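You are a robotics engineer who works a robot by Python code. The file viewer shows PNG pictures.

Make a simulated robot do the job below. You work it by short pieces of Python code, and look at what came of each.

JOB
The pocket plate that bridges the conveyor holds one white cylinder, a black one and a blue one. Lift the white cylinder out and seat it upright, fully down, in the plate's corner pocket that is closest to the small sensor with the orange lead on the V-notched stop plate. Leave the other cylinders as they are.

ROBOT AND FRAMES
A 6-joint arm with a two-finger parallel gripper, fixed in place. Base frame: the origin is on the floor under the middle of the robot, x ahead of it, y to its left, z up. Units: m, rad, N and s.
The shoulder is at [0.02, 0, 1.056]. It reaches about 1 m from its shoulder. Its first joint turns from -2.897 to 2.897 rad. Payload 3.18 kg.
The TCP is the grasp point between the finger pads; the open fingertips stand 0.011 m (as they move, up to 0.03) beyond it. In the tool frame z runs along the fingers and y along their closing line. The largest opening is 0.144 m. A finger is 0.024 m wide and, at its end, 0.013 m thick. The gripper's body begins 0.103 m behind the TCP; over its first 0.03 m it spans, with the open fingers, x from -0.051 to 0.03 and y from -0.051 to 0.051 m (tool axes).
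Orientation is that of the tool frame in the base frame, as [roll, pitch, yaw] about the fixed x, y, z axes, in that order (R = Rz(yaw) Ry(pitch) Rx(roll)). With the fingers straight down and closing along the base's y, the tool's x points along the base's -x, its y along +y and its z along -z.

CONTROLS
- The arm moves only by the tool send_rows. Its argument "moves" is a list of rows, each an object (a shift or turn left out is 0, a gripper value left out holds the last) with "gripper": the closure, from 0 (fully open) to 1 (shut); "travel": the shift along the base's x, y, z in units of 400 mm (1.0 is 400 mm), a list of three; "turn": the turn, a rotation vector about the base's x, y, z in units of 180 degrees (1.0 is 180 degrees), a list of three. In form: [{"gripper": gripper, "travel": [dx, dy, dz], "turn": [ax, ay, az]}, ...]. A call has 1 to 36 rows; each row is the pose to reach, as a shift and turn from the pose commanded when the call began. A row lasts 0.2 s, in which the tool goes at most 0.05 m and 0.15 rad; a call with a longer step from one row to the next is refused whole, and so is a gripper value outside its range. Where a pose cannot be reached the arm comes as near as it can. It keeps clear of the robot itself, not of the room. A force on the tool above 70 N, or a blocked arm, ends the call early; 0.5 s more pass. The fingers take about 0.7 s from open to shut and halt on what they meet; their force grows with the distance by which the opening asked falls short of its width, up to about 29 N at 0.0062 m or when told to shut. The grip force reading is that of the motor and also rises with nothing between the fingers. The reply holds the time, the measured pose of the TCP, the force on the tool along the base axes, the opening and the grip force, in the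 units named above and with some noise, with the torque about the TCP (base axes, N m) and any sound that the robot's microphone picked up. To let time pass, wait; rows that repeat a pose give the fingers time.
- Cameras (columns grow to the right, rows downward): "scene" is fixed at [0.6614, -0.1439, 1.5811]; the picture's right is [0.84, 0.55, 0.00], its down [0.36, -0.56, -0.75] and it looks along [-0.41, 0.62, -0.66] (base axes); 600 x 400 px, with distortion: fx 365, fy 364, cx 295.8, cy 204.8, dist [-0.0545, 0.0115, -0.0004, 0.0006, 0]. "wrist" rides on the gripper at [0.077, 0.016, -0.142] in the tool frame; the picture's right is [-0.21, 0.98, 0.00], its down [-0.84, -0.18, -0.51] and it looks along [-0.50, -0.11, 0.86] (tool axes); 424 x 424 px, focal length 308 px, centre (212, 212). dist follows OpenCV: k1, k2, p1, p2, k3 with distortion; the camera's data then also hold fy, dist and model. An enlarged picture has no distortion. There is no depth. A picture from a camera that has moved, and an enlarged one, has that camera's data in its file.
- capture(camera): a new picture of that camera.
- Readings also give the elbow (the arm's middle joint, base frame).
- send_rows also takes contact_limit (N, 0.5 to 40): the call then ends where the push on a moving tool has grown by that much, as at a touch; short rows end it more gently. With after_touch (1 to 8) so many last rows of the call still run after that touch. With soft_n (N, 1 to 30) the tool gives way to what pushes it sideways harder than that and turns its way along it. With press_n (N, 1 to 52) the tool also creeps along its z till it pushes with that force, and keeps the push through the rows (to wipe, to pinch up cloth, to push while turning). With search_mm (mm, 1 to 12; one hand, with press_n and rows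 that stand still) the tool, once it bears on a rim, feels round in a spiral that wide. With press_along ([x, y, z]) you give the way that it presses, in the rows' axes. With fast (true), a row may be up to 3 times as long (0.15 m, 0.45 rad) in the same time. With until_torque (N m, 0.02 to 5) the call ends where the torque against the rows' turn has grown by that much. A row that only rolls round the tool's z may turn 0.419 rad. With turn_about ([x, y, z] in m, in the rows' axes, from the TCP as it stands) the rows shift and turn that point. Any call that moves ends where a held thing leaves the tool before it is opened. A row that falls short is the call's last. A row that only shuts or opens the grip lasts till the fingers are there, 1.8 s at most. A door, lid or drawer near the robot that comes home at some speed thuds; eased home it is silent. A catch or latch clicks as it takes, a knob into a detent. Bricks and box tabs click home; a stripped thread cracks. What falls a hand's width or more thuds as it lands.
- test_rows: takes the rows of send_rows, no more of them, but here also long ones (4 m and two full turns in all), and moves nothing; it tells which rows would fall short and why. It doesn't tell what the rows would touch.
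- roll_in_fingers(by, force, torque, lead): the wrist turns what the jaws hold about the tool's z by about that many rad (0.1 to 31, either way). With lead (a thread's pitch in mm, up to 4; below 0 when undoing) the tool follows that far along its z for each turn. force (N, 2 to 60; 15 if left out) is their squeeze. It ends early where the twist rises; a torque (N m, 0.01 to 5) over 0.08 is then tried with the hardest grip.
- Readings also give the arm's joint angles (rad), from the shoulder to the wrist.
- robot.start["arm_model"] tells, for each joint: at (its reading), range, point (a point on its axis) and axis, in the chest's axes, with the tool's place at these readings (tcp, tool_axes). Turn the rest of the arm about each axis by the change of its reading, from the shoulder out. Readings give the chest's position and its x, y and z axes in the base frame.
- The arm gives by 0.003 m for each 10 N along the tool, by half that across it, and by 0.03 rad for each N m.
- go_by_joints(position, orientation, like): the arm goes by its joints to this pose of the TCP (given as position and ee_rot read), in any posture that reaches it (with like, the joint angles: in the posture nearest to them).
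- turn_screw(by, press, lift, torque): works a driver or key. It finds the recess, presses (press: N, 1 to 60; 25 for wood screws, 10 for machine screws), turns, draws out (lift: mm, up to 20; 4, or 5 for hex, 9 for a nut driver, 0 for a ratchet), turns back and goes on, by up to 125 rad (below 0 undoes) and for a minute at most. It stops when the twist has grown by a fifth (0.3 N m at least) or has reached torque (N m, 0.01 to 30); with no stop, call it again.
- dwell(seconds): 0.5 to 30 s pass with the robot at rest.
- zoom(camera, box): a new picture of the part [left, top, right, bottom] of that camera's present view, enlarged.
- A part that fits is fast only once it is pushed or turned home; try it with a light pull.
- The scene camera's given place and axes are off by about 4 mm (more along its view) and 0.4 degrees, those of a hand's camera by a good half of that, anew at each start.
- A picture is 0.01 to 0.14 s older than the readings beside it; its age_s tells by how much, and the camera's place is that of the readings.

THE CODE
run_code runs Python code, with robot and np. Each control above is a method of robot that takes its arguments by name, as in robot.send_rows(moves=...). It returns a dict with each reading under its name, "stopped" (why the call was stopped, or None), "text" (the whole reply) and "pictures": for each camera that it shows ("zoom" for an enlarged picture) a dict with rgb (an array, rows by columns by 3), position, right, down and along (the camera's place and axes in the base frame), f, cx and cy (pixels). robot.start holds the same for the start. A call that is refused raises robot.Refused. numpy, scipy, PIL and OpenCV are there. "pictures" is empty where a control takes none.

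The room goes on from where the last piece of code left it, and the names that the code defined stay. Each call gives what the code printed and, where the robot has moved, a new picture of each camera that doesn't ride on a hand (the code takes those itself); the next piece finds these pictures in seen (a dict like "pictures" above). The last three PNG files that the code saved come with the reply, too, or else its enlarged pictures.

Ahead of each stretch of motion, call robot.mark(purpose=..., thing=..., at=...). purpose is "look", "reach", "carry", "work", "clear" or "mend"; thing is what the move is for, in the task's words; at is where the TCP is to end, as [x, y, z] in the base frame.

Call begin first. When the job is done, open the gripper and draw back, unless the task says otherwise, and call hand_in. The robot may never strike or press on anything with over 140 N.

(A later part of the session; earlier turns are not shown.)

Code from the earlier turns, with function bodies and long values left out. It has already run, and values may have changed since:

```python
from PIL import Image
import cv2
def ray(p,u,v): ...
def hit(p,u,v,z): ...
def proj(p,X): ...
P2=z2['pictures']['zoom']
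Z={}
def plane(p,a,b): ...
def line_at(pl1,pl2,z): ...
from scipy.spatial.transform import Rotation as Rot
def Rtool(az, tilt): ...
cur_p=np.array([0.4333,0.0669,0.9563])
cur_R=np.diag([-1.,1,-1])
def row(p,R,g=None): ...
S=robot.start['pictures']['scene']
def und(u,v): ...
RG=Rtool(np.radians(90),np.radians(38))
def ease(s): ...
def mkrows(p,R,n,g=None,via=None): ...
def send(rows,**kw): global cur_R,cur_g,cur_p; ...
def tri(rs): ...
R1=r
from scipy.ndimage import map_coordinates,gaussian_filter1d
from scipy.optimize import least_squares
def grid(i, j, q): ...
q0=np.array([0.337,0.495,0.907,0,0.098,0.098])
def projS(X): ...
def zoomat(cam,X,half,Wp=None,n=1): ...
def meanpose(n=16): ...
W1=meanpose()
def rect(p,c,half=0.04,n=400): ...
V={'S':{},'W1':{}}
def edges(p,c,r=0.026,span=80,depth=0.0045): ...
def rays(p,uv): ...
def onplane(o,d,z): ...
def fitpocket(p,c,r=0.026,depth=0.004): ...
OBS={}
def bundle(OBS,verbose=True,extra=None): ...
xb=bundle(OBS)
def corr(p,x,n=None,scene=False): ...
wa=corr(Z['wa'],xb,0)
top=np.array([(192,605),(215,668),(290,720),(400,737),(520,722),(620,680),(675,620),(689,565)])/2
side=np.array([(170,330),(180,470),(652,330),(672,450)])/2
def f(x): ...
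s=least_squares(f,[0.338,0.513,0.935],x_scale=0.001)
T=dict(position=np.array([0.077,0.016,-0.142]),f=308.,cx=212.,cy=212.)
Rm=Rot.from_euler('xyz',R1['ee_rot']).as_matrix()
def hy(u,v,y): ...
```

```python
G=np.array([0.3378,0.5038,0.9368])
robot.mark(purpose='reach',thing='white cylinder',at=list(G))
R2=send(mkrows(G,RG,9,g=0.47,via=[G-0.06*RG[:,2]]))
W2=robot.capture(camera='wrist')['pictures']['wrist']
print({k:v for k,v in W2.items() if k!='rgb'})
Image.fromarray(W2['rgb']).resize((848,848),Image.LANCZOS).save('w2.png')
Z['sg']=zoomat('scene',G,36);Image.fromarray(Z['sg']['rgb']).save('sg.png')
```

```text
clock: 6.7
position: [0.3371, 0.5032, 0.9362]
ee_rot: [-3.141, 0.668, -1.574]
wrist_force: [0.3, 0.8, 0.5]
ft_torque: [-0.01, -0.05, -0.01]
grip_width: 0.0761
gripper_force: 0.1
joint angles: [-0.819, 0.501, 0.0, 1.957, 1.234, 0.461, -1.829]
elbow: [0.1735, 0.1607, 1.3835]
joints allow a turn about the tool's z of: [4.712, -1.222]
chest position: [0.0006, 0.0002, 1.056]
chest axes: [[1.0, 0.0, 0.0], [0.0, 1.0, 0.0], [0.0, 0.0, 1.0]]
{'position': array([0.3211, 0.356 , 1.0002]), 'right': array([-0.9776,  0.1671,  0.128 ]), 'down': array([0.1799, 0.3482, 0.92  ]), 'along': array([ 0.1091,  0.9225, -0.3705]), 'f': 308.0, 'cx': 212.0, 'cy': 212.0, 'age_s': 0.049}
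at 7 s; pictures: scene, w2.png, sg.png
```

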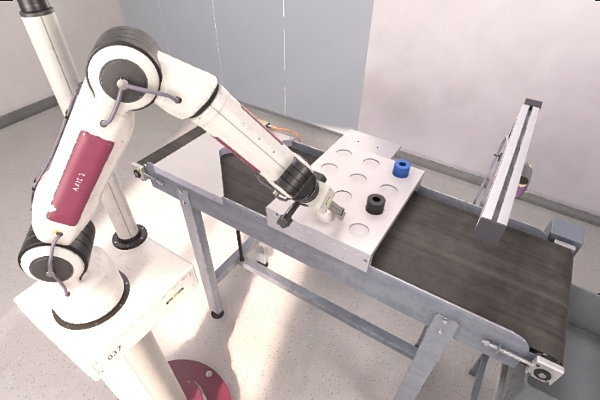

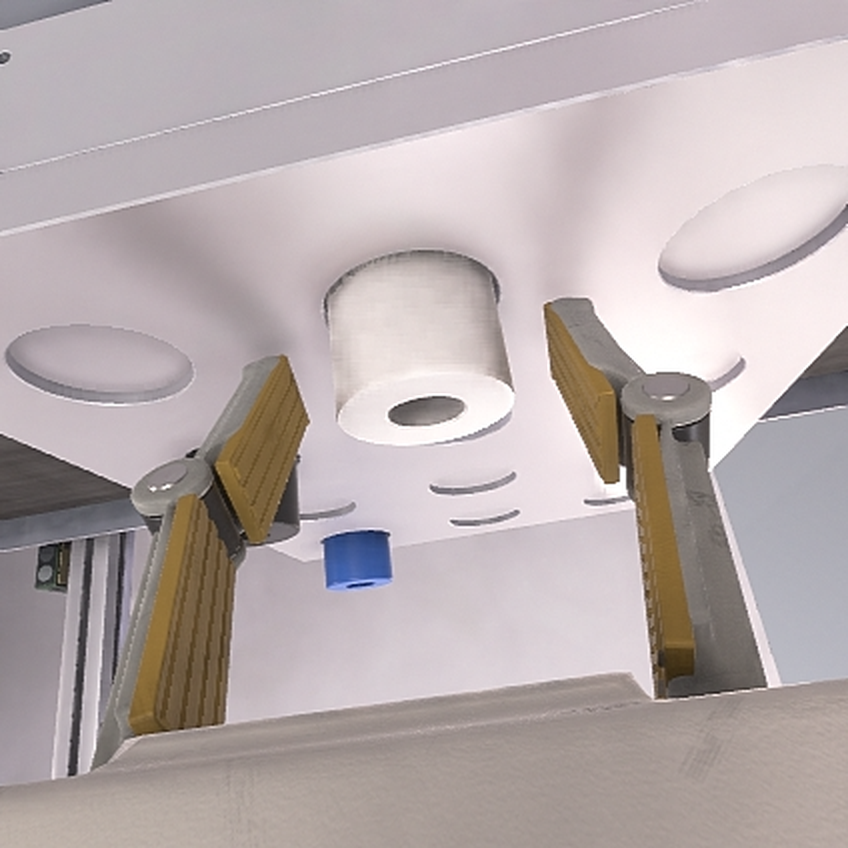

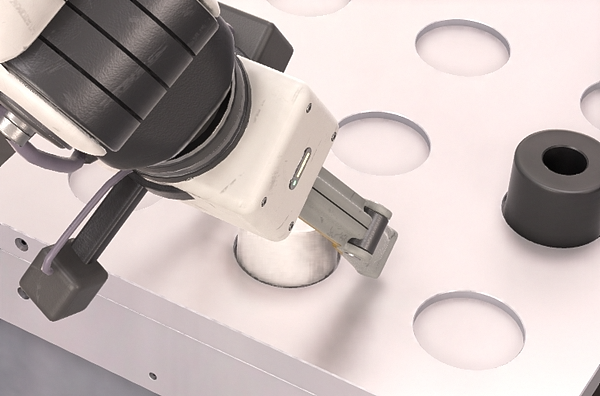

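```python
V['W2']={}
for i,j in [(0,0),(2,0),(1,2),(1,3)]:
    c=grid(i,j,xb);p=V['W2'][i,j]=zoomat('wrist',c,56 if j==0 else 36,W2,n=2)
    best=None
    for dy in (0,-0.003,0.003,-0.006,0.006):
        try:o=fitpocket(p,c+[0,dy,0],r=0.0268,depth=0.0045)
        except Exception as e:continue
        if best is None or len(o[1])>len(best[1]):best=o
    x,kind,d,sd=best
    print(i,j,np.round(x,4),len(kind),round(sd*1000,2));OBS['W2',i,j]=(p['position'],kind,d)
xb=bundle(OBS)
print('w .0761',[hy(u/2,v/2,0.038) for u,v in ((545,305),(549,375),(600,395),(604,484))],[hy(u/2,v/2,-0.038) for u,v in ((287,355),(310,421),(231,461),(259,543))])
Z['w2c']=robot.zoom(camera='wrist',box=[130,100,290,260])['pictures']['zoom']
Image.fromarray(Z['w2c']['rgb']).resize((848,848),Image.LANCZOS).save('w2c.png')
```

```text
0 0 [0.2381 0.5158 0.0267 0.0045] 36 0.13
2 0 [0.4393 0.5149 0.0266 0.0046] 48 0.12
1 2 [0.3394 0.7188 0.0266 0.0045] 52 0.09
1 3 [0.3397 0.8211 0.0267 0.0045] 52 0.14
[ 0.3383  0.5139  0.8976 -0.0017  0.1002  0.1002  0.0267  0.0045  0.0008  0.0015  0.0004  0.0047 -0.0031 -0.0057 -0.0002 -0.0004 -0.0001 -0.0013
 -0.0008  0.0012  0.0001 -0.0001 -0.0001  0.0013 -0.0001  0.0003 -0.0001  0.      0.0001 -0.0017 -0.0001  0.    ]
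[0.002  0.0022 0.0022 0.0031 0.0005 0.0005 0.0002 0.     0.0026 0.0027 0.0027 0.0011 0.0008 0.0031 0.0018 0.0019 0.0019 0.0014 0.0014 0.0031 0.0004
 0.0004 0.0004 0.0014 0.0014 0.0014 0.0004 0.0004 0.0004 0.0013 0.0014 0.0015]
rms mm 0.16924917921467508
w .0761 [array([0.0098, 0.038 , 0.0307]), array([-0.0187,  0.038 ,  0.0415]), array([ 0.0152,  0.038 , -0.0357]), array([-0.0088,  0.038 , -0.0328])] [array([ 0.0135, -0.038 ,  0.0223]), array([-0.0089, -0.038 ,  0.022 ]), array([ 0.0154, -0.038 , -0.0355]), array([-0.0041, -0.038 , -0.0391])]
at 7 s; pictures: w2c.png
```

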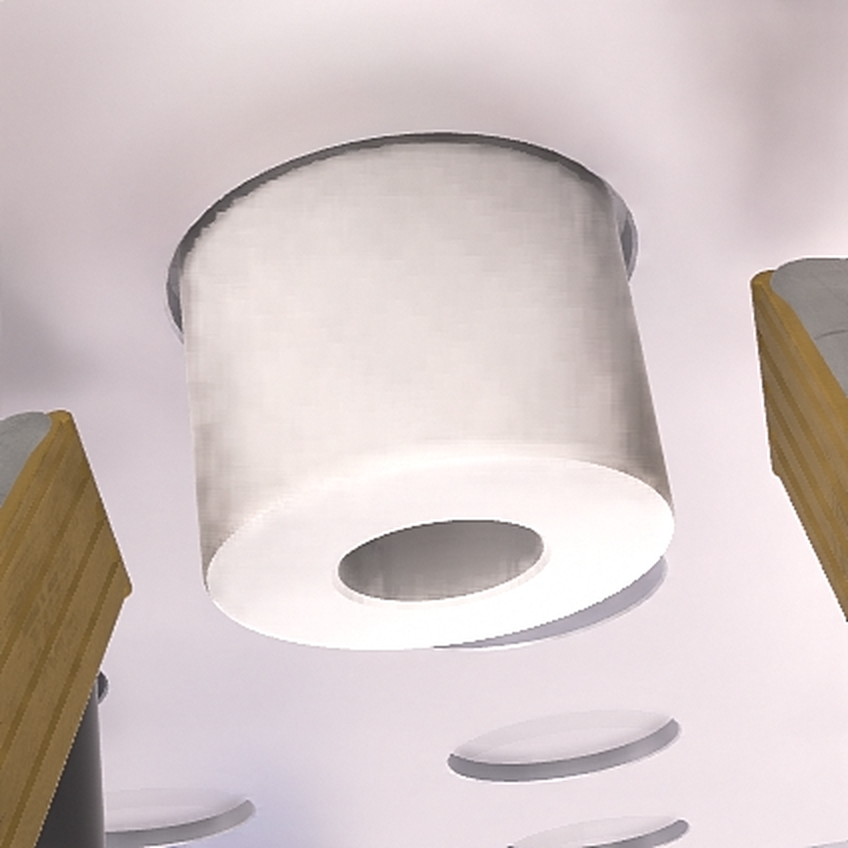

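```python
R3=send([row(cur_p,cur_R,0.75)])
W3=robot.capture(camera='wrist')['pictures']['wrist']
print({k:v for k,v in W3.items() if k!='rgb'})
Z['w3c']=robot.zoom(camera='wrist',box=[130,100,290,260])['pictures']['zoom']
Image.fromarray(Z['w3c']['rgb']).resize((848,848),Image.LANCZOS).save('w3c.png')
Z['sg3']=zoomat('scene',G,36);Image.fromarray(Z['sg3']['rgb']).save('sg.png')
```

```text
clock: 7.7
position: [0.3371, 0.5033, 0.936]
ee_rot: [-3.141, 0.668, -1.574]
wrist_force: [-0.2, -0.5, 0.0]
mean force: [-0.02, 0.12, 0.28]
ft_torque: [-0.01, -0.01, -0.01]
grip_width: 0.05
gripper_force: 28.7
joint angles: [-0.819, 0.501, 0.0, 1.957, 1.234, 0.461, -1.831]
elbow: [0.1735, 0.1607, 1.3835]
joints allow a turn about the tool's z of: [4.712, -1.222]
chest position: [0.0006, 0.0002, 1.056]
chest axes: [[1.0, 0.0, 0.0], [0.0, 1.0, 0.0], [0.0, 0.0, 1.0]]
{'position': array([0.3211, 0.356 , 1.    ]), 'right': array([-0.9776,  0.1673,  0.1283]), 'down': array([0.1803, 0.3482, 0.9199]), 'along': array([ 0.1092,  0.9225, -0.3705]), 'f': 308.0, 'cx': 212.0, 'cy': 212.0, 'age_s': 0.046}
at 8 s; pictures: scene, w3c.png, sg.png
```

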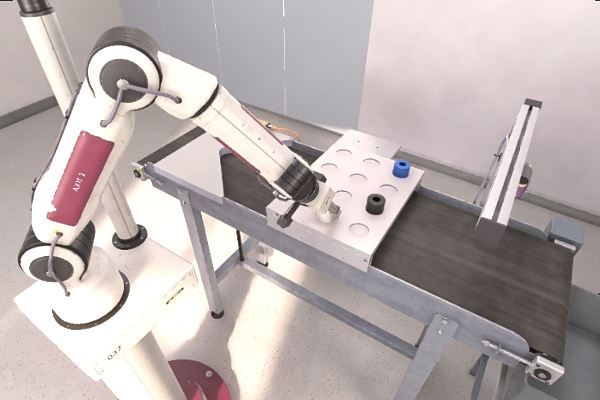

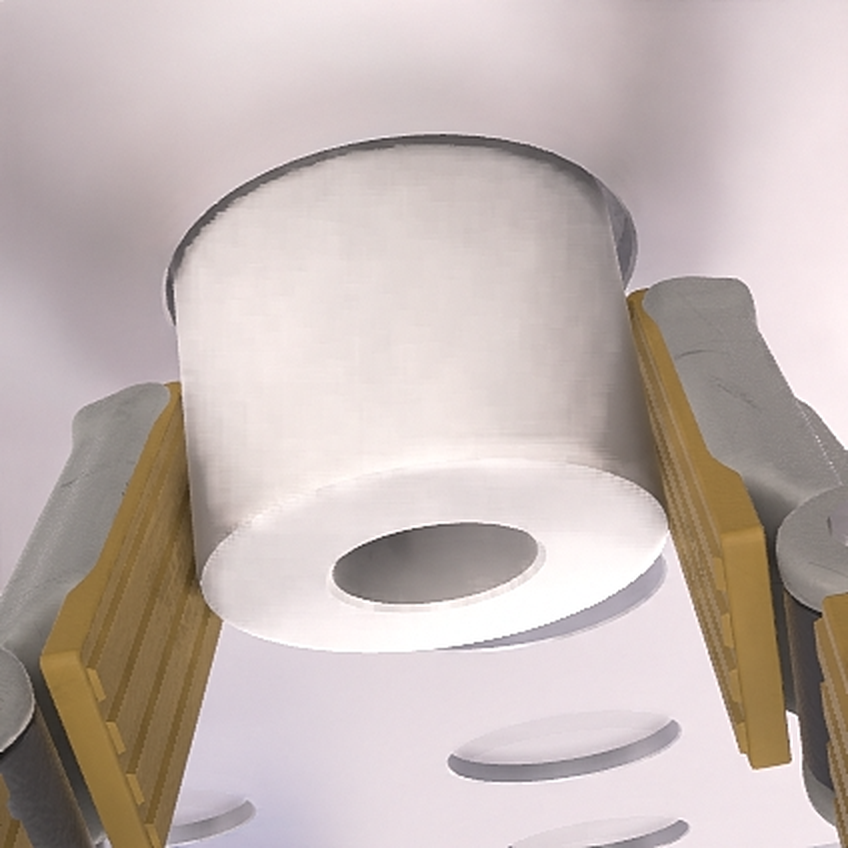

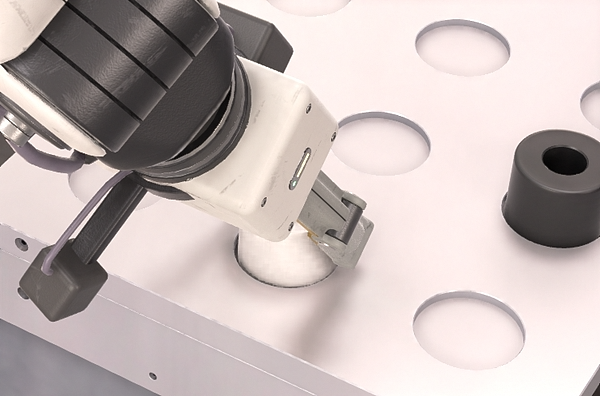

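```python
TG=G+grid(0,3,xb)-grid(1,0,xb)-[0.0005,0,0];H=TG+[0,0,0.016];print(TG)
up=np.array([0,0,1.])
rows=mkrows(H,RG,21,via=[G+0.04*up,G+0.07*up,TG+0.065*up,TG+0.045*up])
print(max(np.linalg.norm(np.subtract(a['travel'],b['travel']))*0.4 for a,b in zip(rows[1:],rows[:-1])))
t=robot.test_rows(moves=rows+[row(TG-0.004*up,RG)])['text'];print(t)
if t.startswith('every'):
    robot.mark(purpose='carry',thing='white cylinder',at=list(TG))
    R4=send(rows)
    W4=robot.capture(camera='wrist')['pictures']['wrist']
    print({k:v for k,v in W4.items() if k!='rgb'})
    Image.fromarray(W4['rgb']).resize((848,848),Image.LANCZOS).save('w4.png')
    Z['w4c']=robot.zoom(camera='wrist',box=[130,80,290,240])['pictures']['zoom']
    Image.fromarray(Z['w4c']['rgb']).resize((848,848),Image.LANCZOS).save('w4c.png')
    Z['s4']=zoomat('scene',TG-0.02*up,33);Image.fromarray(Z['s4']['rgb']).save('s4.png')
```

```text
[0.23759734 0.80448811 0.9368    ]
0.044247659500016474
every row is in reach
clock: 12.3
position: [0.2381, 0.8044, 0.9529]
ee_rot: [-3.141, 0.668, -1.574]
wrist_force: [-0.1, -0.3, -0.2]
ft_torque: [-0.01, -0.02, 0.01]
grip_width: 0.05
gripper_force: 28.9
joint angles: [-1.244, 0.979, 0.0, 0.948, 0.351, 0.604, -0.55]
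elbow: [0.1305, 0.3317, 1.2457]
joints allow a turn about the tool's z of: [3.491, -2.443]
chest position: [0.0006, 0.0002, 1.056]
chest axes: [[1.0, 0.0, 0.0], [0.0, 1.0, 0.0], [0.0, 0.0, 1.0]]
{'position': array([0.2206, 0.6573, 1.0175]), 'right': array([-0.9774,  0.1676,  0.1288]), 'down': array([0.1812, 0.3498, 0.9191]), 'along': array([ 0.1089,  0.9217, -0.3723]), 'f': 308.0, 'cx': 212.0, 'cy': 212.0, 'age_s': 0.019}
at 12 s; pictures: scene, w4.png, w4c.png, s4.png
```

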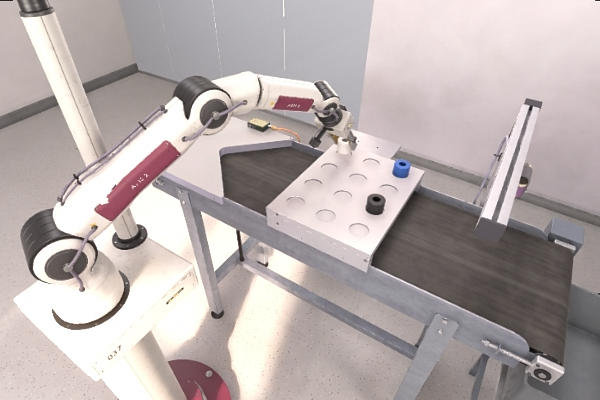

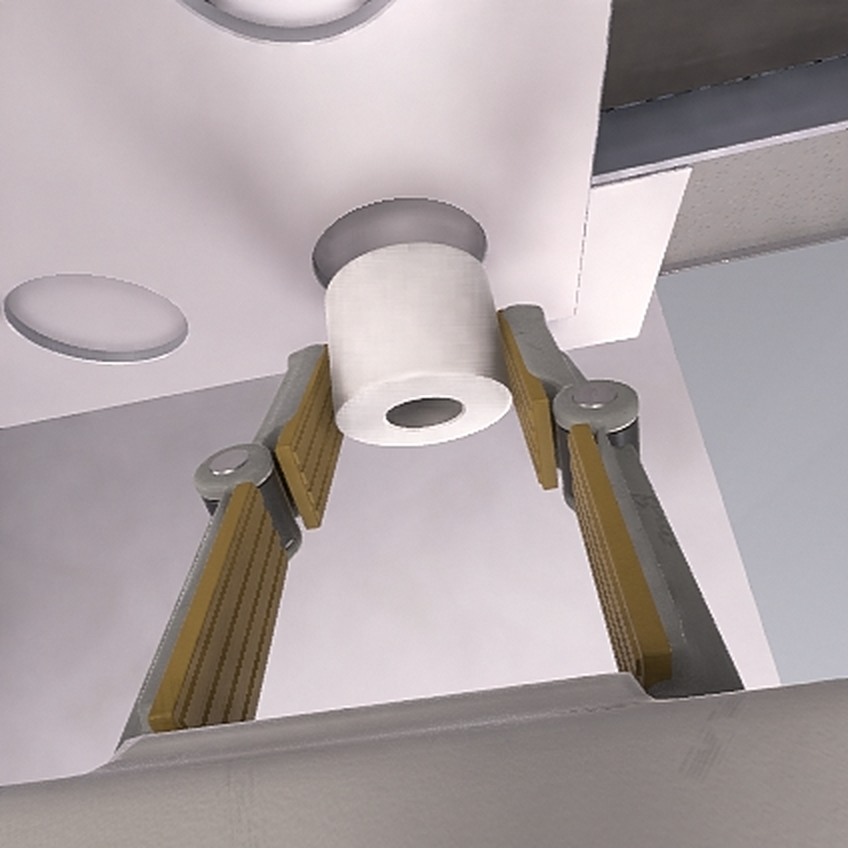

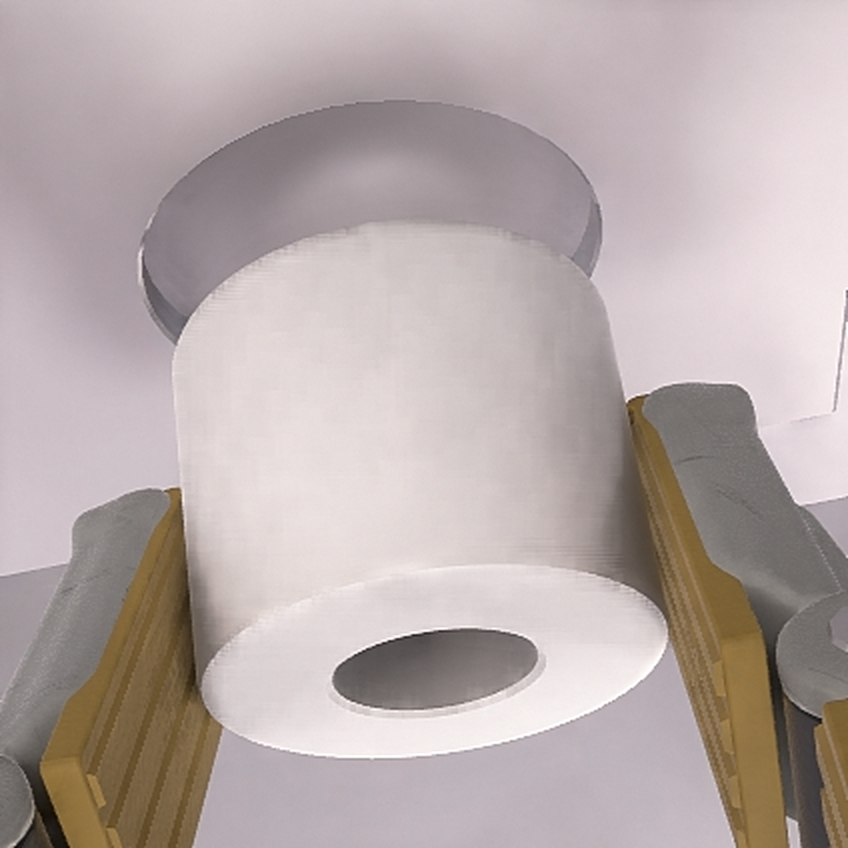

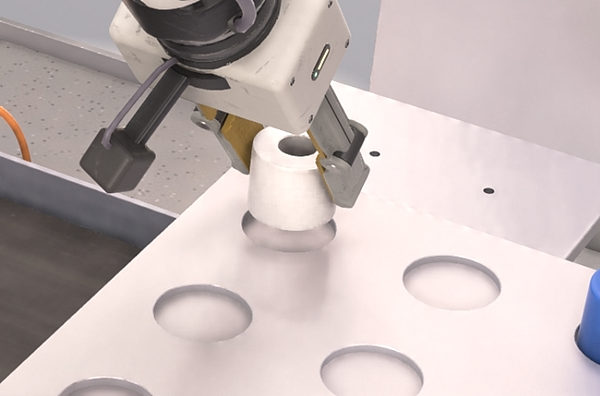

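```python
V['W4']={}
for i,j in [(1,3),(0,2)]:
    c=grid(i,j,xb);p=V['W4'][i,j]=zoomat('wrist',c,64,W4,n=2)
    x,kind,d,sd=fitpocket(p,c,r=0.0267,depth=0.0045)
    print(i,j,np.round(x,4),np.round(c,4),len(kind),round(sd*1000,2));OBS['W4',i,j]=(p['position'],kind,d)
xb2=bundle(OBS)
wa=corr(Z['w4c'],xb2,2)
top=np.array([(202,688),(230,728),(300,752),(380,758),(500,742),(590,707),(650,665),(667,628)])/2
side=np.array([(174,390),(187,550),(612,335),(640,480)])/2
s=least_squares(f,[0.238,0.813,0.95],x_scale=0.001);print('cyl',s.x,np.round(s.fun,4));print('pocket',grid(0,3,xb2))
im=cv2.resize(wa['rgb'],(848,848),interpolation=cv2.INTER_CUBIC)
def circ(im,p,c,r,col,k=2):
    a=np.linspace(0,2*np.pi,72,endpoint=False)
    for u,v in proj(p,np.array(c)+r*np.c_[np.cos(a),np.sin(a),0*a])*k:cv2.circle(im,(int(u),int(v)),1,col,-1)
circ(im,wa,grid(0,3,xb2),0.0267,(255,0,0));circ(im,wa,s.x,0.025,(0,160,0));circ(im,wa,s.x-[0,0,0.039],0.025,(0,0,255))
Image.fromarray(im).save('ov.png')
ps=corr(Z['s4'],xb2,scene=True);im=cv2.resize(ps['rgb'],None,fx=2,fy=2,interpolation=cv2.INTER_CUBIC)
circ(im,ps,grid(0,3,xb2),0.0267,(255,0,0));circ(im,ps,s.x,0.025,(0,160,0));circ(im,ps,s.x-[0,0,0.039],0.025,(0,0,255))
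Image.fromarray(im).save('ov2.png')
```

```text
1 3 [0.3407 0.8152 0.0268 0.0046] [0.3388 0.8144 0.8976] 56 0.05
0 2 [0.2391 0.7137 0.0273 0.0061] [0.2384 0.7144 0.8976] 33 0.15
[ 0.3382  0.5124  0.899  -0.0008  0.0997  0.0997  0.0266  0.0045 -0.0003  0.0035 -0.0015  0.0047 -0.0031 -0.0049  0.0001 -0.0009  0.0004 -0.0017
 -0.0003  0.0017  0.0001 -0.0001 -0.0001  0.0018 -0.0006  0.0006 -0.0001 -0.0001  0.0004 -0.0012 -0.0006  0.0004  0.      0.0001 -0.0003 -0.001
  0.0011 -0.0006]
[0.0019 0.0019 0.0019 0.0018 0.0002 0.0002 0.0001 0.     0.0022 0.0021 0.0022 0.001  0.0008 0.0018 0.0018 0.0018 0.0018 0.0013 0.0014 0.0021 0.0004
 0.0004 0.0004 0.0013 0.0013 0.0013 0.0004 0.0004 0.0004 0.0013 0.0014 0.0013 0.0005 0.0005 0.0004 0.0017 0.0018 0.0016]
rms mm 0.19096350621878933
cyl [0.23885695 0.81607678 0.94939323] [-0.0003 -0.0002  0.      0.0004  0.0003 -0.0007 -0.0004 -0.      0.0001  0.0001  0.0004  0.0002]
pocket [0.23875163 0.8115862  0.89896941]
at 12 s; pictures: ov.png, ov2.png
```

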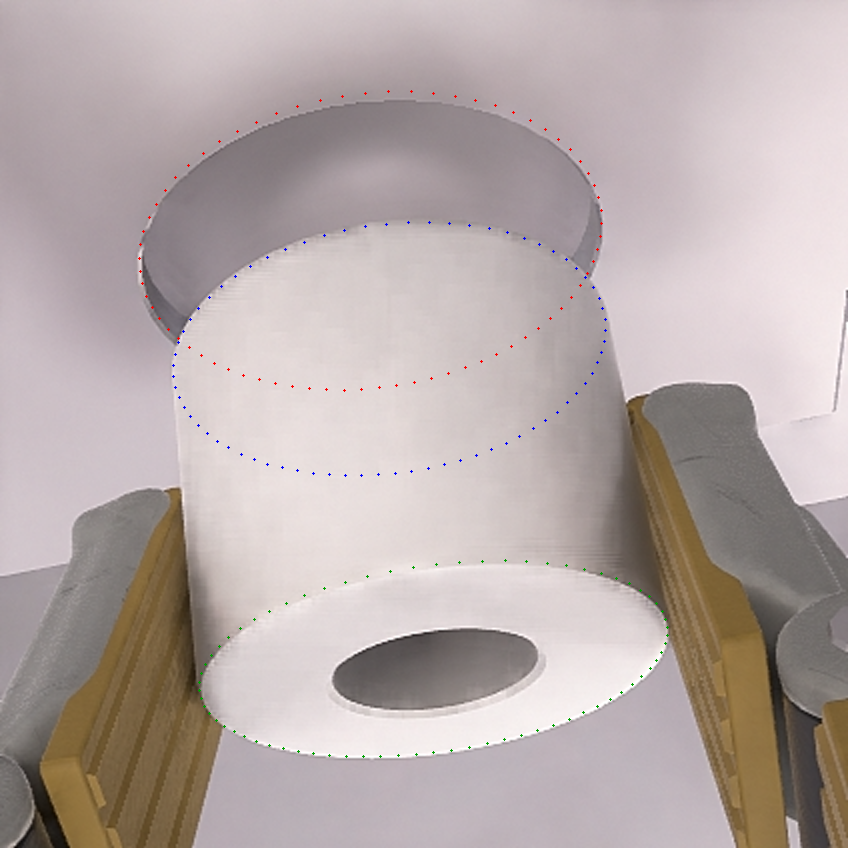

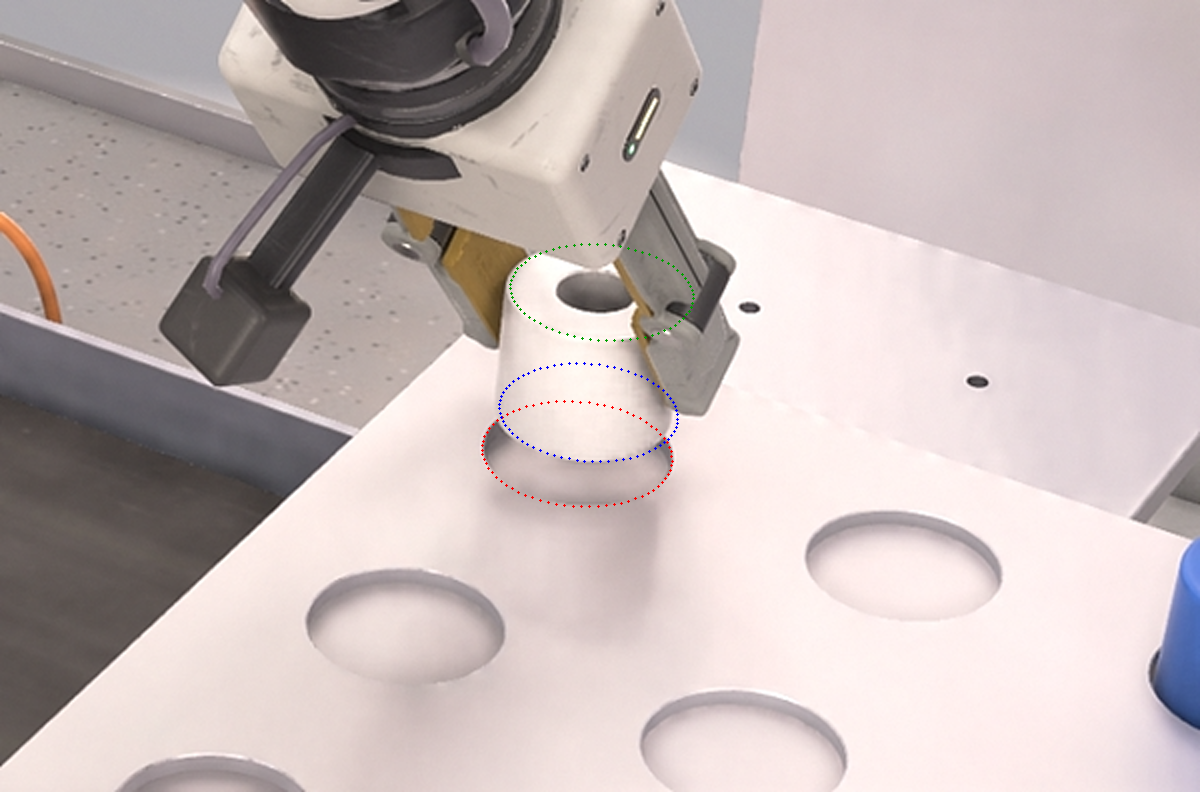

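```python
def nearrim(p,c,r=0.027,span=75):
    g=p['rgb'].astype(float)[:,:,:2].mean(2);out=[]
    v=p['position'][:2]-c[:2];a0=np.arctan2(v[1],v[0])
    for a in np.radians(np.arange(-span,span+1,5)):
        rr=np.arange(r-0.003,r+0.003,0.00005);e=np.array([np.cos(a0+a),np.sin(a0+a),0]);uv=proj(p,c+rr[:,None]*e)
        pr=map_coordinates(g,[uv[:,1]-0.5,uv[:,0]-0.5],order=3,mode='nearest')
        st=np.linalg.norm(uv[1]-uv[0]);d=gaussian_filter1d(pr,0.6/st,order=1,mode='nearest')/st;k=np.argmax(d)
        if d[k]>3:out.append(uv[k])
    return np.array(out)
def cfit(p,uv,z,r=None):
    X=onplane(p['position'],rays(p,uv),z)
    s=least_squares(lambda x:np.hypot(X[:,0]-x[0],X[:,1]-x[1])-(r or x[2]),[*(X[:,:2].mean(0)+[0,0.018]),0.027],loss='cauchy',f_scale=0.0002,x_scale=0.001);return np.round(s.x,5),round(np.std(s.fun)*1000,2)
NR={}
for n,ij in (('wa',(1,0)),('w2c',(1,0)),('w3c',(1,0)),('w4c',(0,3))):
    NR[n]=nearrim(Z[n],grid(*ij,xb)+[0,0.001,0]);print(n,cfit(Z[n],NR[n],0.8976),cfit(Z[n],NR[n],0.8976,0.0272),cfit(Z[n],NR[n],0.8976,0.0272)[0][:2]-Z[n]['position'][:2])
p=V['W4'][0,2];im=cv2.resize(p['rgb'],(848,848),interpolation=cv2.INTER_CUBIC)
o,kind,d=OBS['W4',0,2]
for kk,(u,v) in zip(kind,proj(p,o+d)*2):cv2.circle(im,(int(u),int(v)),2,(255,0,0) if kk else (0,0,255),-1)
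Image.fromarray(im).save('ov.png')
```

```text
wa (array([0.33855, 0.51485, 0.02668]), np.float64(0.09)) (array([0.33868, 0.51545, 0.027  ]), np.float64(0.16)) [0.03308 0.21885]
w2c (array([0.33871, 0.51576, 0.02687]), np.float64(0.07)) (array([0.33877, 0.51614, 0.027  ]), np.float64(0.11)) [0.01767 0.16014]
w3c (array([0.33889, 0.51559, 0.02674]), np.float64(0.09)) (array([0.33893, 0.51612, 0.027  ]), np.float64(0.13)) [0.01783 0.16012]
w4c (array([0.23954, 0.81631, 0.02738]), np.float64(0.11)) (array([0.23948, 0.8161 , 0.027  ]), np.float64(0.11)) [0.01888 0.1588 ]
at 12 s; pictures: ov.png
```

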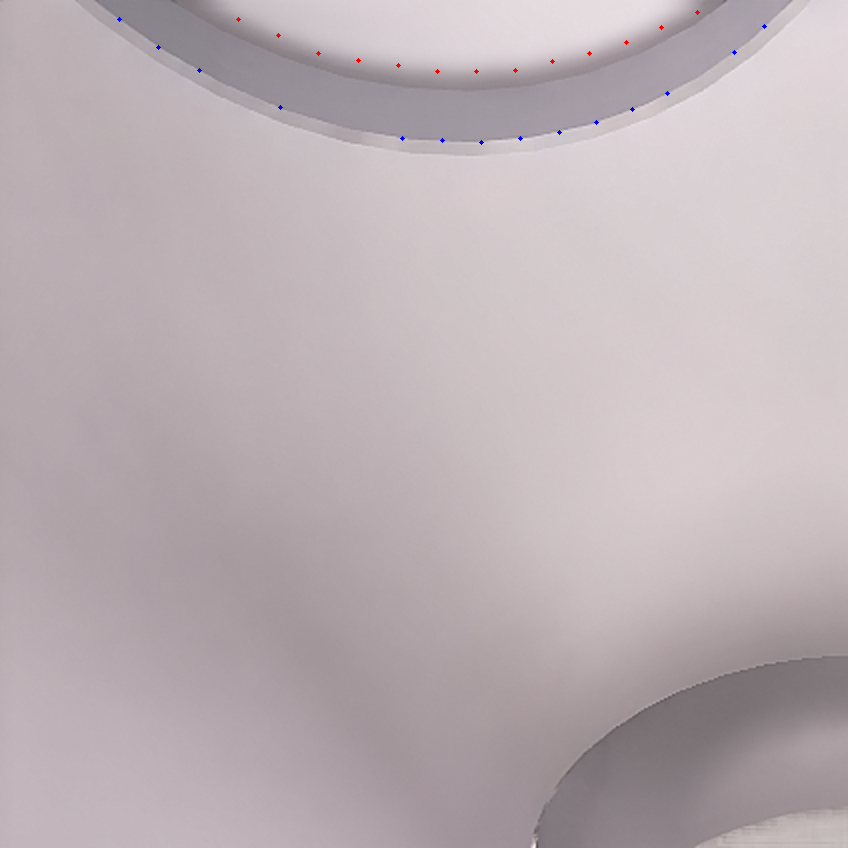

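```python
O2=dict(OBS);o,kind,d=OBS['W4',0,2];O2['W4',0,2]=(o,kind[kind==0],d[kind==0])
def extra(x):
    res=[]
    for n,k,ij in (('wa',0,(1,0)),('w2c',1,(1,0)),('w4c',2,(0,3))):
        p=corr(Z[n],x,k);c=grid(*ij,x);X=onplane(p['position'],rays(p,NR[n]),c[2]+0.0005)
        res.append((np.hypot(*(X-c)[:,:2].T)-x[6]-0.0005)/0.0006)
    return np.concatenate(res)
O3={k:(o,kind[kind==0],d[kind==0]) for k,(o,kind,d) in OBS.items()}
def camR(p):return np.c_[p['right'],p['down'],p['along']]
for O in (O2,O3):
    xb3=bundle(O,extra=extra)
    a=corr(W2,xb3,1);b=corr(W4,xb3,2)
    cc=b['position']+camR(b)@camR(a).T@(grid(1,0,xb3)+[0.0006,0,0]-a['position'])
    print('cyl-pocket',cc-grid(0,3,xb3))
    # free-radius fit of the cylinder in its old pocket
    wa=corr(Z['w3c'],xb3,1);tp=top-[0,53];sd_=side-[0,53]
    for rad in (0.0245,0.02475,0.025):
        def f2(x):
            X=onplane(wa['position'],rays(wa,tp),x[2]);r1=np.hypot(X[:,0]-x[0],X[:,1]-x[1])-rad
            d=rays(wa,sd_)[:,:2];d/=np.linalg.norm(d,axis=1)[:,None];v=x[:2]-wa['position'][:2]
            return np.r_[r1,np.abs(d[:,0]*v[1]-d[:,1]*v[0])-rad]
        print(rad,least_squares(f2,[0.338,0.513,0.935],x_scale=0.001).x-grid(1,0,xb3))
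```

```text
[ 0.3384  0.5131  0.8987 -0.0019  0.0999  0.0999  0.0264  0.0045 -0.0001  0.0026 -0.0011  0.0049 -0.0029 -0.0059  0.     -0.0007  0.0003 -0.0013
 -0.0006  0.0013  0.0001 -0.0001 -0.      0.0016 -0.0003  0.     -0.0001 -0.0001  0.0004 -0.0015 -0.0001 -0.0001 -0.      0.0001 -0.0004 -0.0004
  0.0003  0.0004]
[0.0019 0.0019 0.0019 0.0017 0.0002 0.0002 0.0001 0.     0.0022 0.0021 0.0022 0.001  0.0007 0.0017 0.0018 0.0018 0.0018 0.0013 0.0013 0.0021 0.0004
 0.0004 0.0004 0.0013 0.0013 0.0013 0.0004 0.0003 0.0004 0.0013 0.0013 0.0013 0.0005 0.0005 0.0004 0.0017 0.0017 0.0016]
rms mm 0.17915575180802779
cyl-pocket [-0.00073317  0.00159434  0.01637794]
0.0245 [ 0.00066955 -0.00133638  0.035496  ]
0.02475 [0.00085323 0.0002608  0.03481795]
0.025 [0.00103691 0.00185798 0.0341399 ]
Traceback (most recent call last):
  File "code17", line 11, in <module>
    xb3=bundle(O,extra=extra)
  File "code9", line 47, in bundle
    s=least_squares(f,x0,x_scale=0.001);sd=np.sqrt(np.diag(np.linalg.inv(s.jac.T@s.jac)))
                                                           ~~~~~~~~~~~~~^^^^^^^^^^^^^^^
numpy.linalg.LinAlgError: Singular matrix
at 12 s; pictures: none, as the robot has not moved
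```

```python
TG2=TG+[0.0007,-0.0016,0]
robot.mark(purpose='carry',thing='white cylinder',at=list(TG2))
rows=[row(TG+[0.00035,-0.0008,0.013],RG)]+[row(TG2+dz*up,RG) for dz in (0.009,0.006,0.0035,0.0015,0.0003,-0.0007,-0.0015)]
R5=send(rows,contact_limit=4)
W5=robot.capture(camera='wrist')['pictures']['wrist']
print({k:v for k,v in W5.items() if k!='rgb'})
Z['w5c']=robot.zoom(camera='wrist',box=[130,100,290,260])['pictures']['zoom']
Image.fromarray(Z['w5c']['rgb']).resize((848,848),Image.LANCZOS).save('w5c.png')
Z['s5']=zoomat('scene',TG-0.02*up,33);Image.fromarray(Z['s5']['rgb']).save('s5.png')
```

```text
clock: 14.1
position: [0.2395, 0.8031, 0.9373]
ee_rot: [-3.141, 0.668, -1.574]
wrist_force: [-0.8, -1.2, 1.0]
ft_torque: [-0.03, 0.05, -0.01]
grip_width: 0.05
gripper_force: 29.0
joint angles: [-1.241, 0.99, 0.0, 0.977, 0.375, 0.569, -0.579]
elbow: [0.1326, 0.3304, 1.2408]
joints allow a turn about the tool's z of: [3.491, -2.443]
chest position: [0.0006, 0.0002, 1.056]
chest axes: [[1.0, 0.0, 0.0], [0.0, 1.0, 0.0], [0.0, 0.0, 1.0]]
{'position': array([0.221 , 0.6553, 1.0002]), 'right': array([-0.9771,  0.168 ,  0.1302]), 'down': array([0.1826, 0.3502, 0.9188]), 'along': array([ 0.1087,  0.9215, -0.3729]), 'f': 308.0, 'cx': 212.0, 'cy': 212.0, 'age_s': 0.031}
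at 14 s; pictures: scene, w5c.png, s5.png
```

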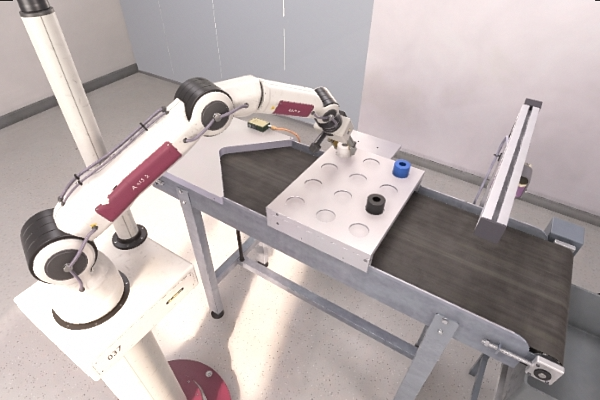

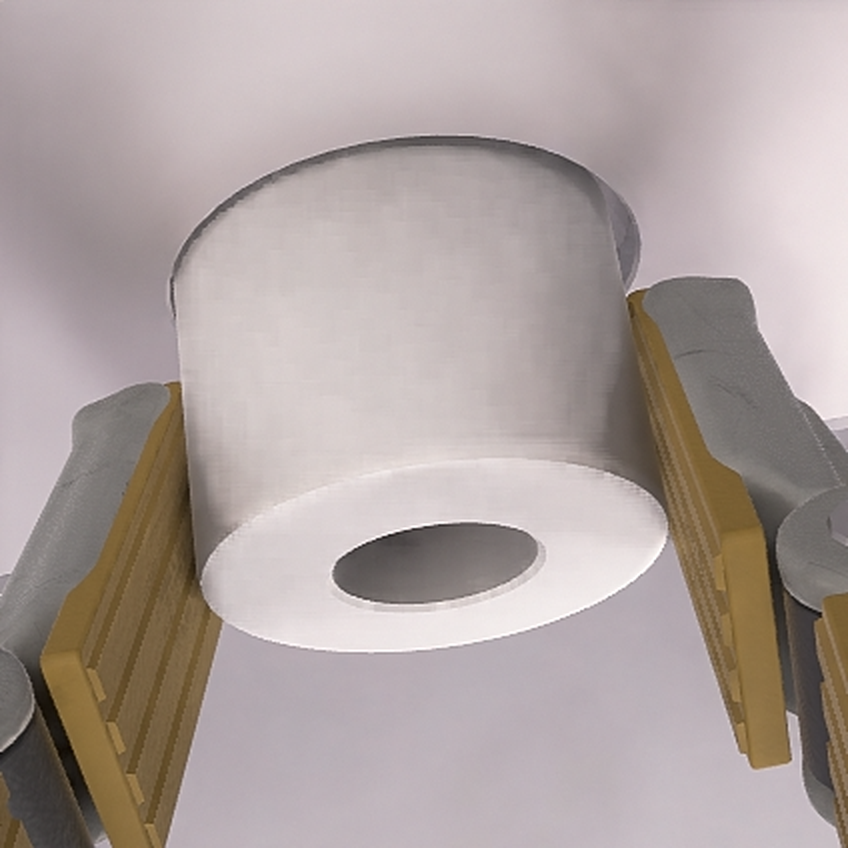

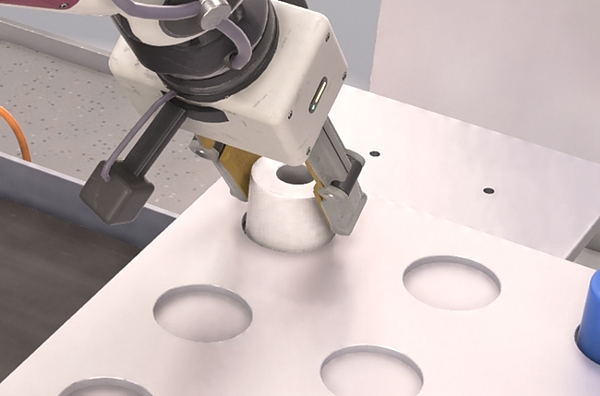

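```python
print(R5['stopped'],cur_p)
E=cur_p-0.12*RG[:,2]+0.01*up
robot.mark(purpose='clear',thing='white cylinder',at=list(E))
cur_g=0.45
rows=[row(cur_p,cur_R,0.45)]+mkrows(E,RG,8,g=0.25)
t=robot.test_rows(moves=rows)['text'];print(t)
if t.startswith('every'):
    R6=send(rows)
    W6=robot.capture(camera='wrist')['pictures']['wrist']
    c=grid(0,3,xb3)
    Z['w6']=zoomat('wrist',c+0.018*up,55,W6);Image.fromarray(Z['w6']['rgb']).resize((848,848),Image.LANCZOS).save('w6.png')
    Z['s6']=zoomat('scene',c+[0.08,0,0.015],40);ps=corr(Z['s6'],xb3,scene=True);im=cv2.resize(ps['rgb'],None,fx=2,fy=2,interpolation=cv2.INTER_CUBIC)
    for ij in ((0,3),(2,3)):circ(im,ps,grid(*ij,xb3)+0.035*up,0.0247,(255,0,0))
    Image.fromarray(im).save('s6.png')
    Image.fromarray(robot.zoom(camera='scene',box=[220,105,440,275])['pictures']['zoom']['rgb']).save('s7.png')
```

```text
None [0.23829734 0.80288811 0.9353    ]
every row is in reach
clock: 16.8
position: [0.2381, 0.7288, 1.041]
ee_rot: [3.141, 0.667, -1.573]
wrist_force: [0.4, 0.1, -0.7]
ft_torque: [0.02, -0.02, 0.0]
grip_width: 0.1067
gripper_force: 0.0
joint angles: [-1.203, 0.686, 0.0, 1.258, 0.401, 0.606, -0.63]
elbow: [0.1203, 0.2578, 1.3347]
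joints allow a turn about the tool's z of: [3.665, -2.269]
chest position: [0.0006, 0.0002, 1.056]
chest axes: [[1.0, 0.0, 0.0], [0.0, 1.0, 0.0], [0.0, 0.0, 1.0]]
at 17 s; pictures: scene, w6.png, s6.png, s7.png
```

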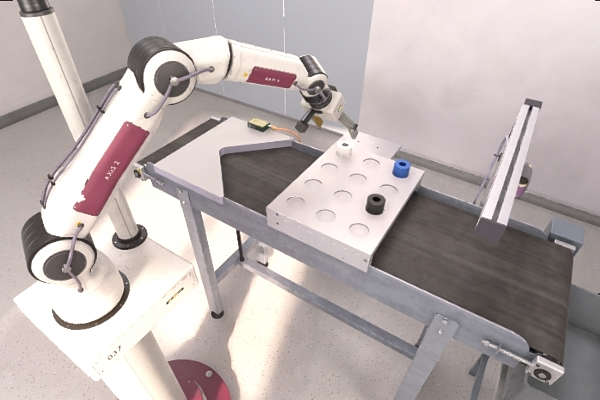

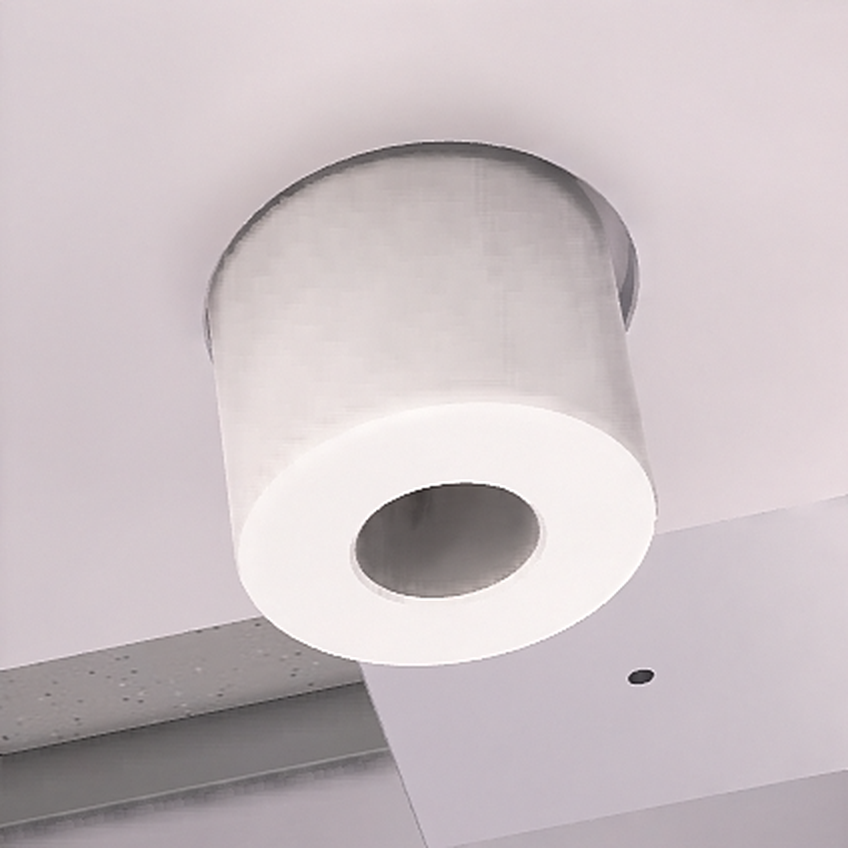

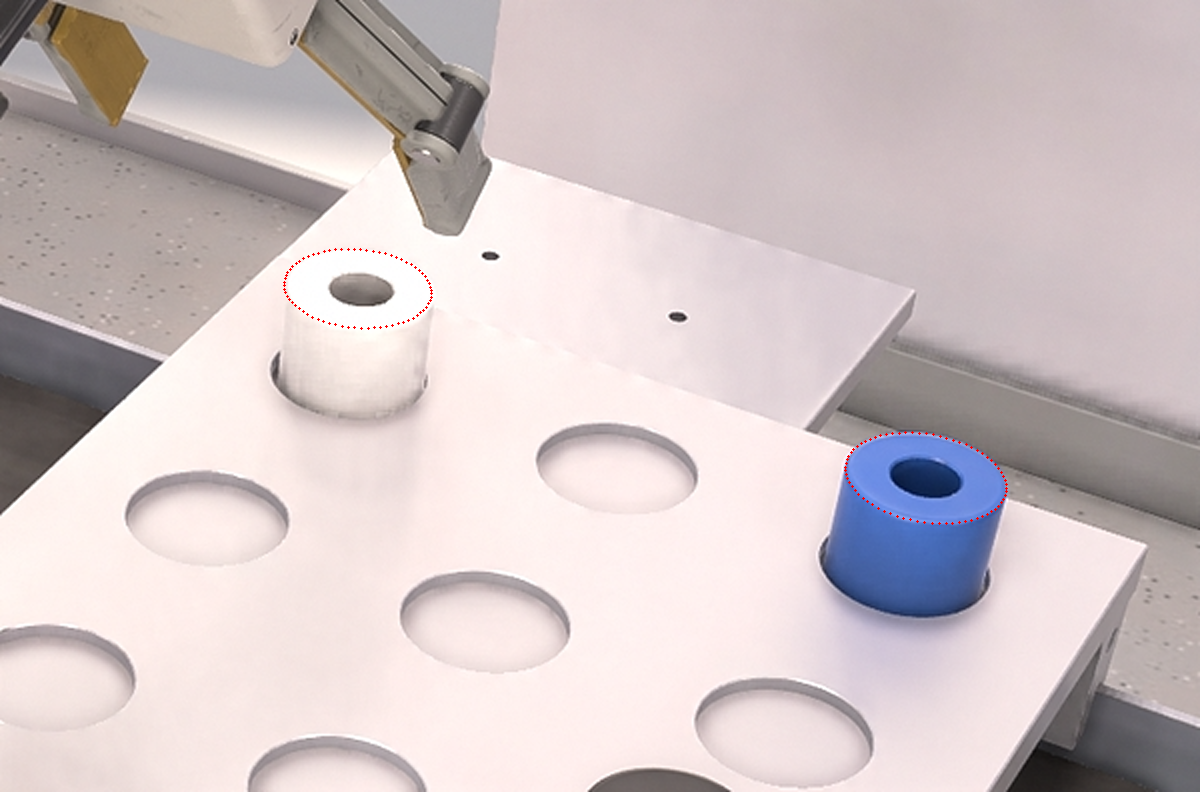

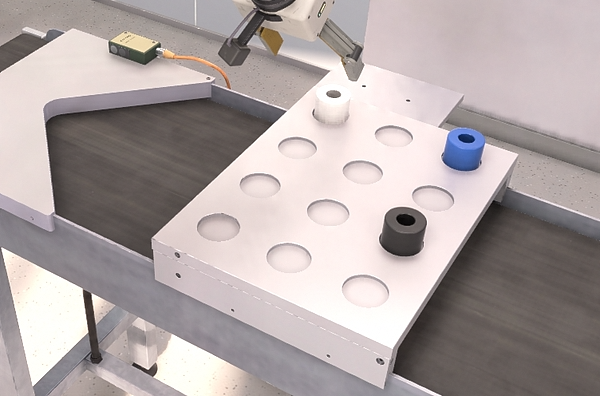

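Request:
hand_in()

```text
Handed in.
```

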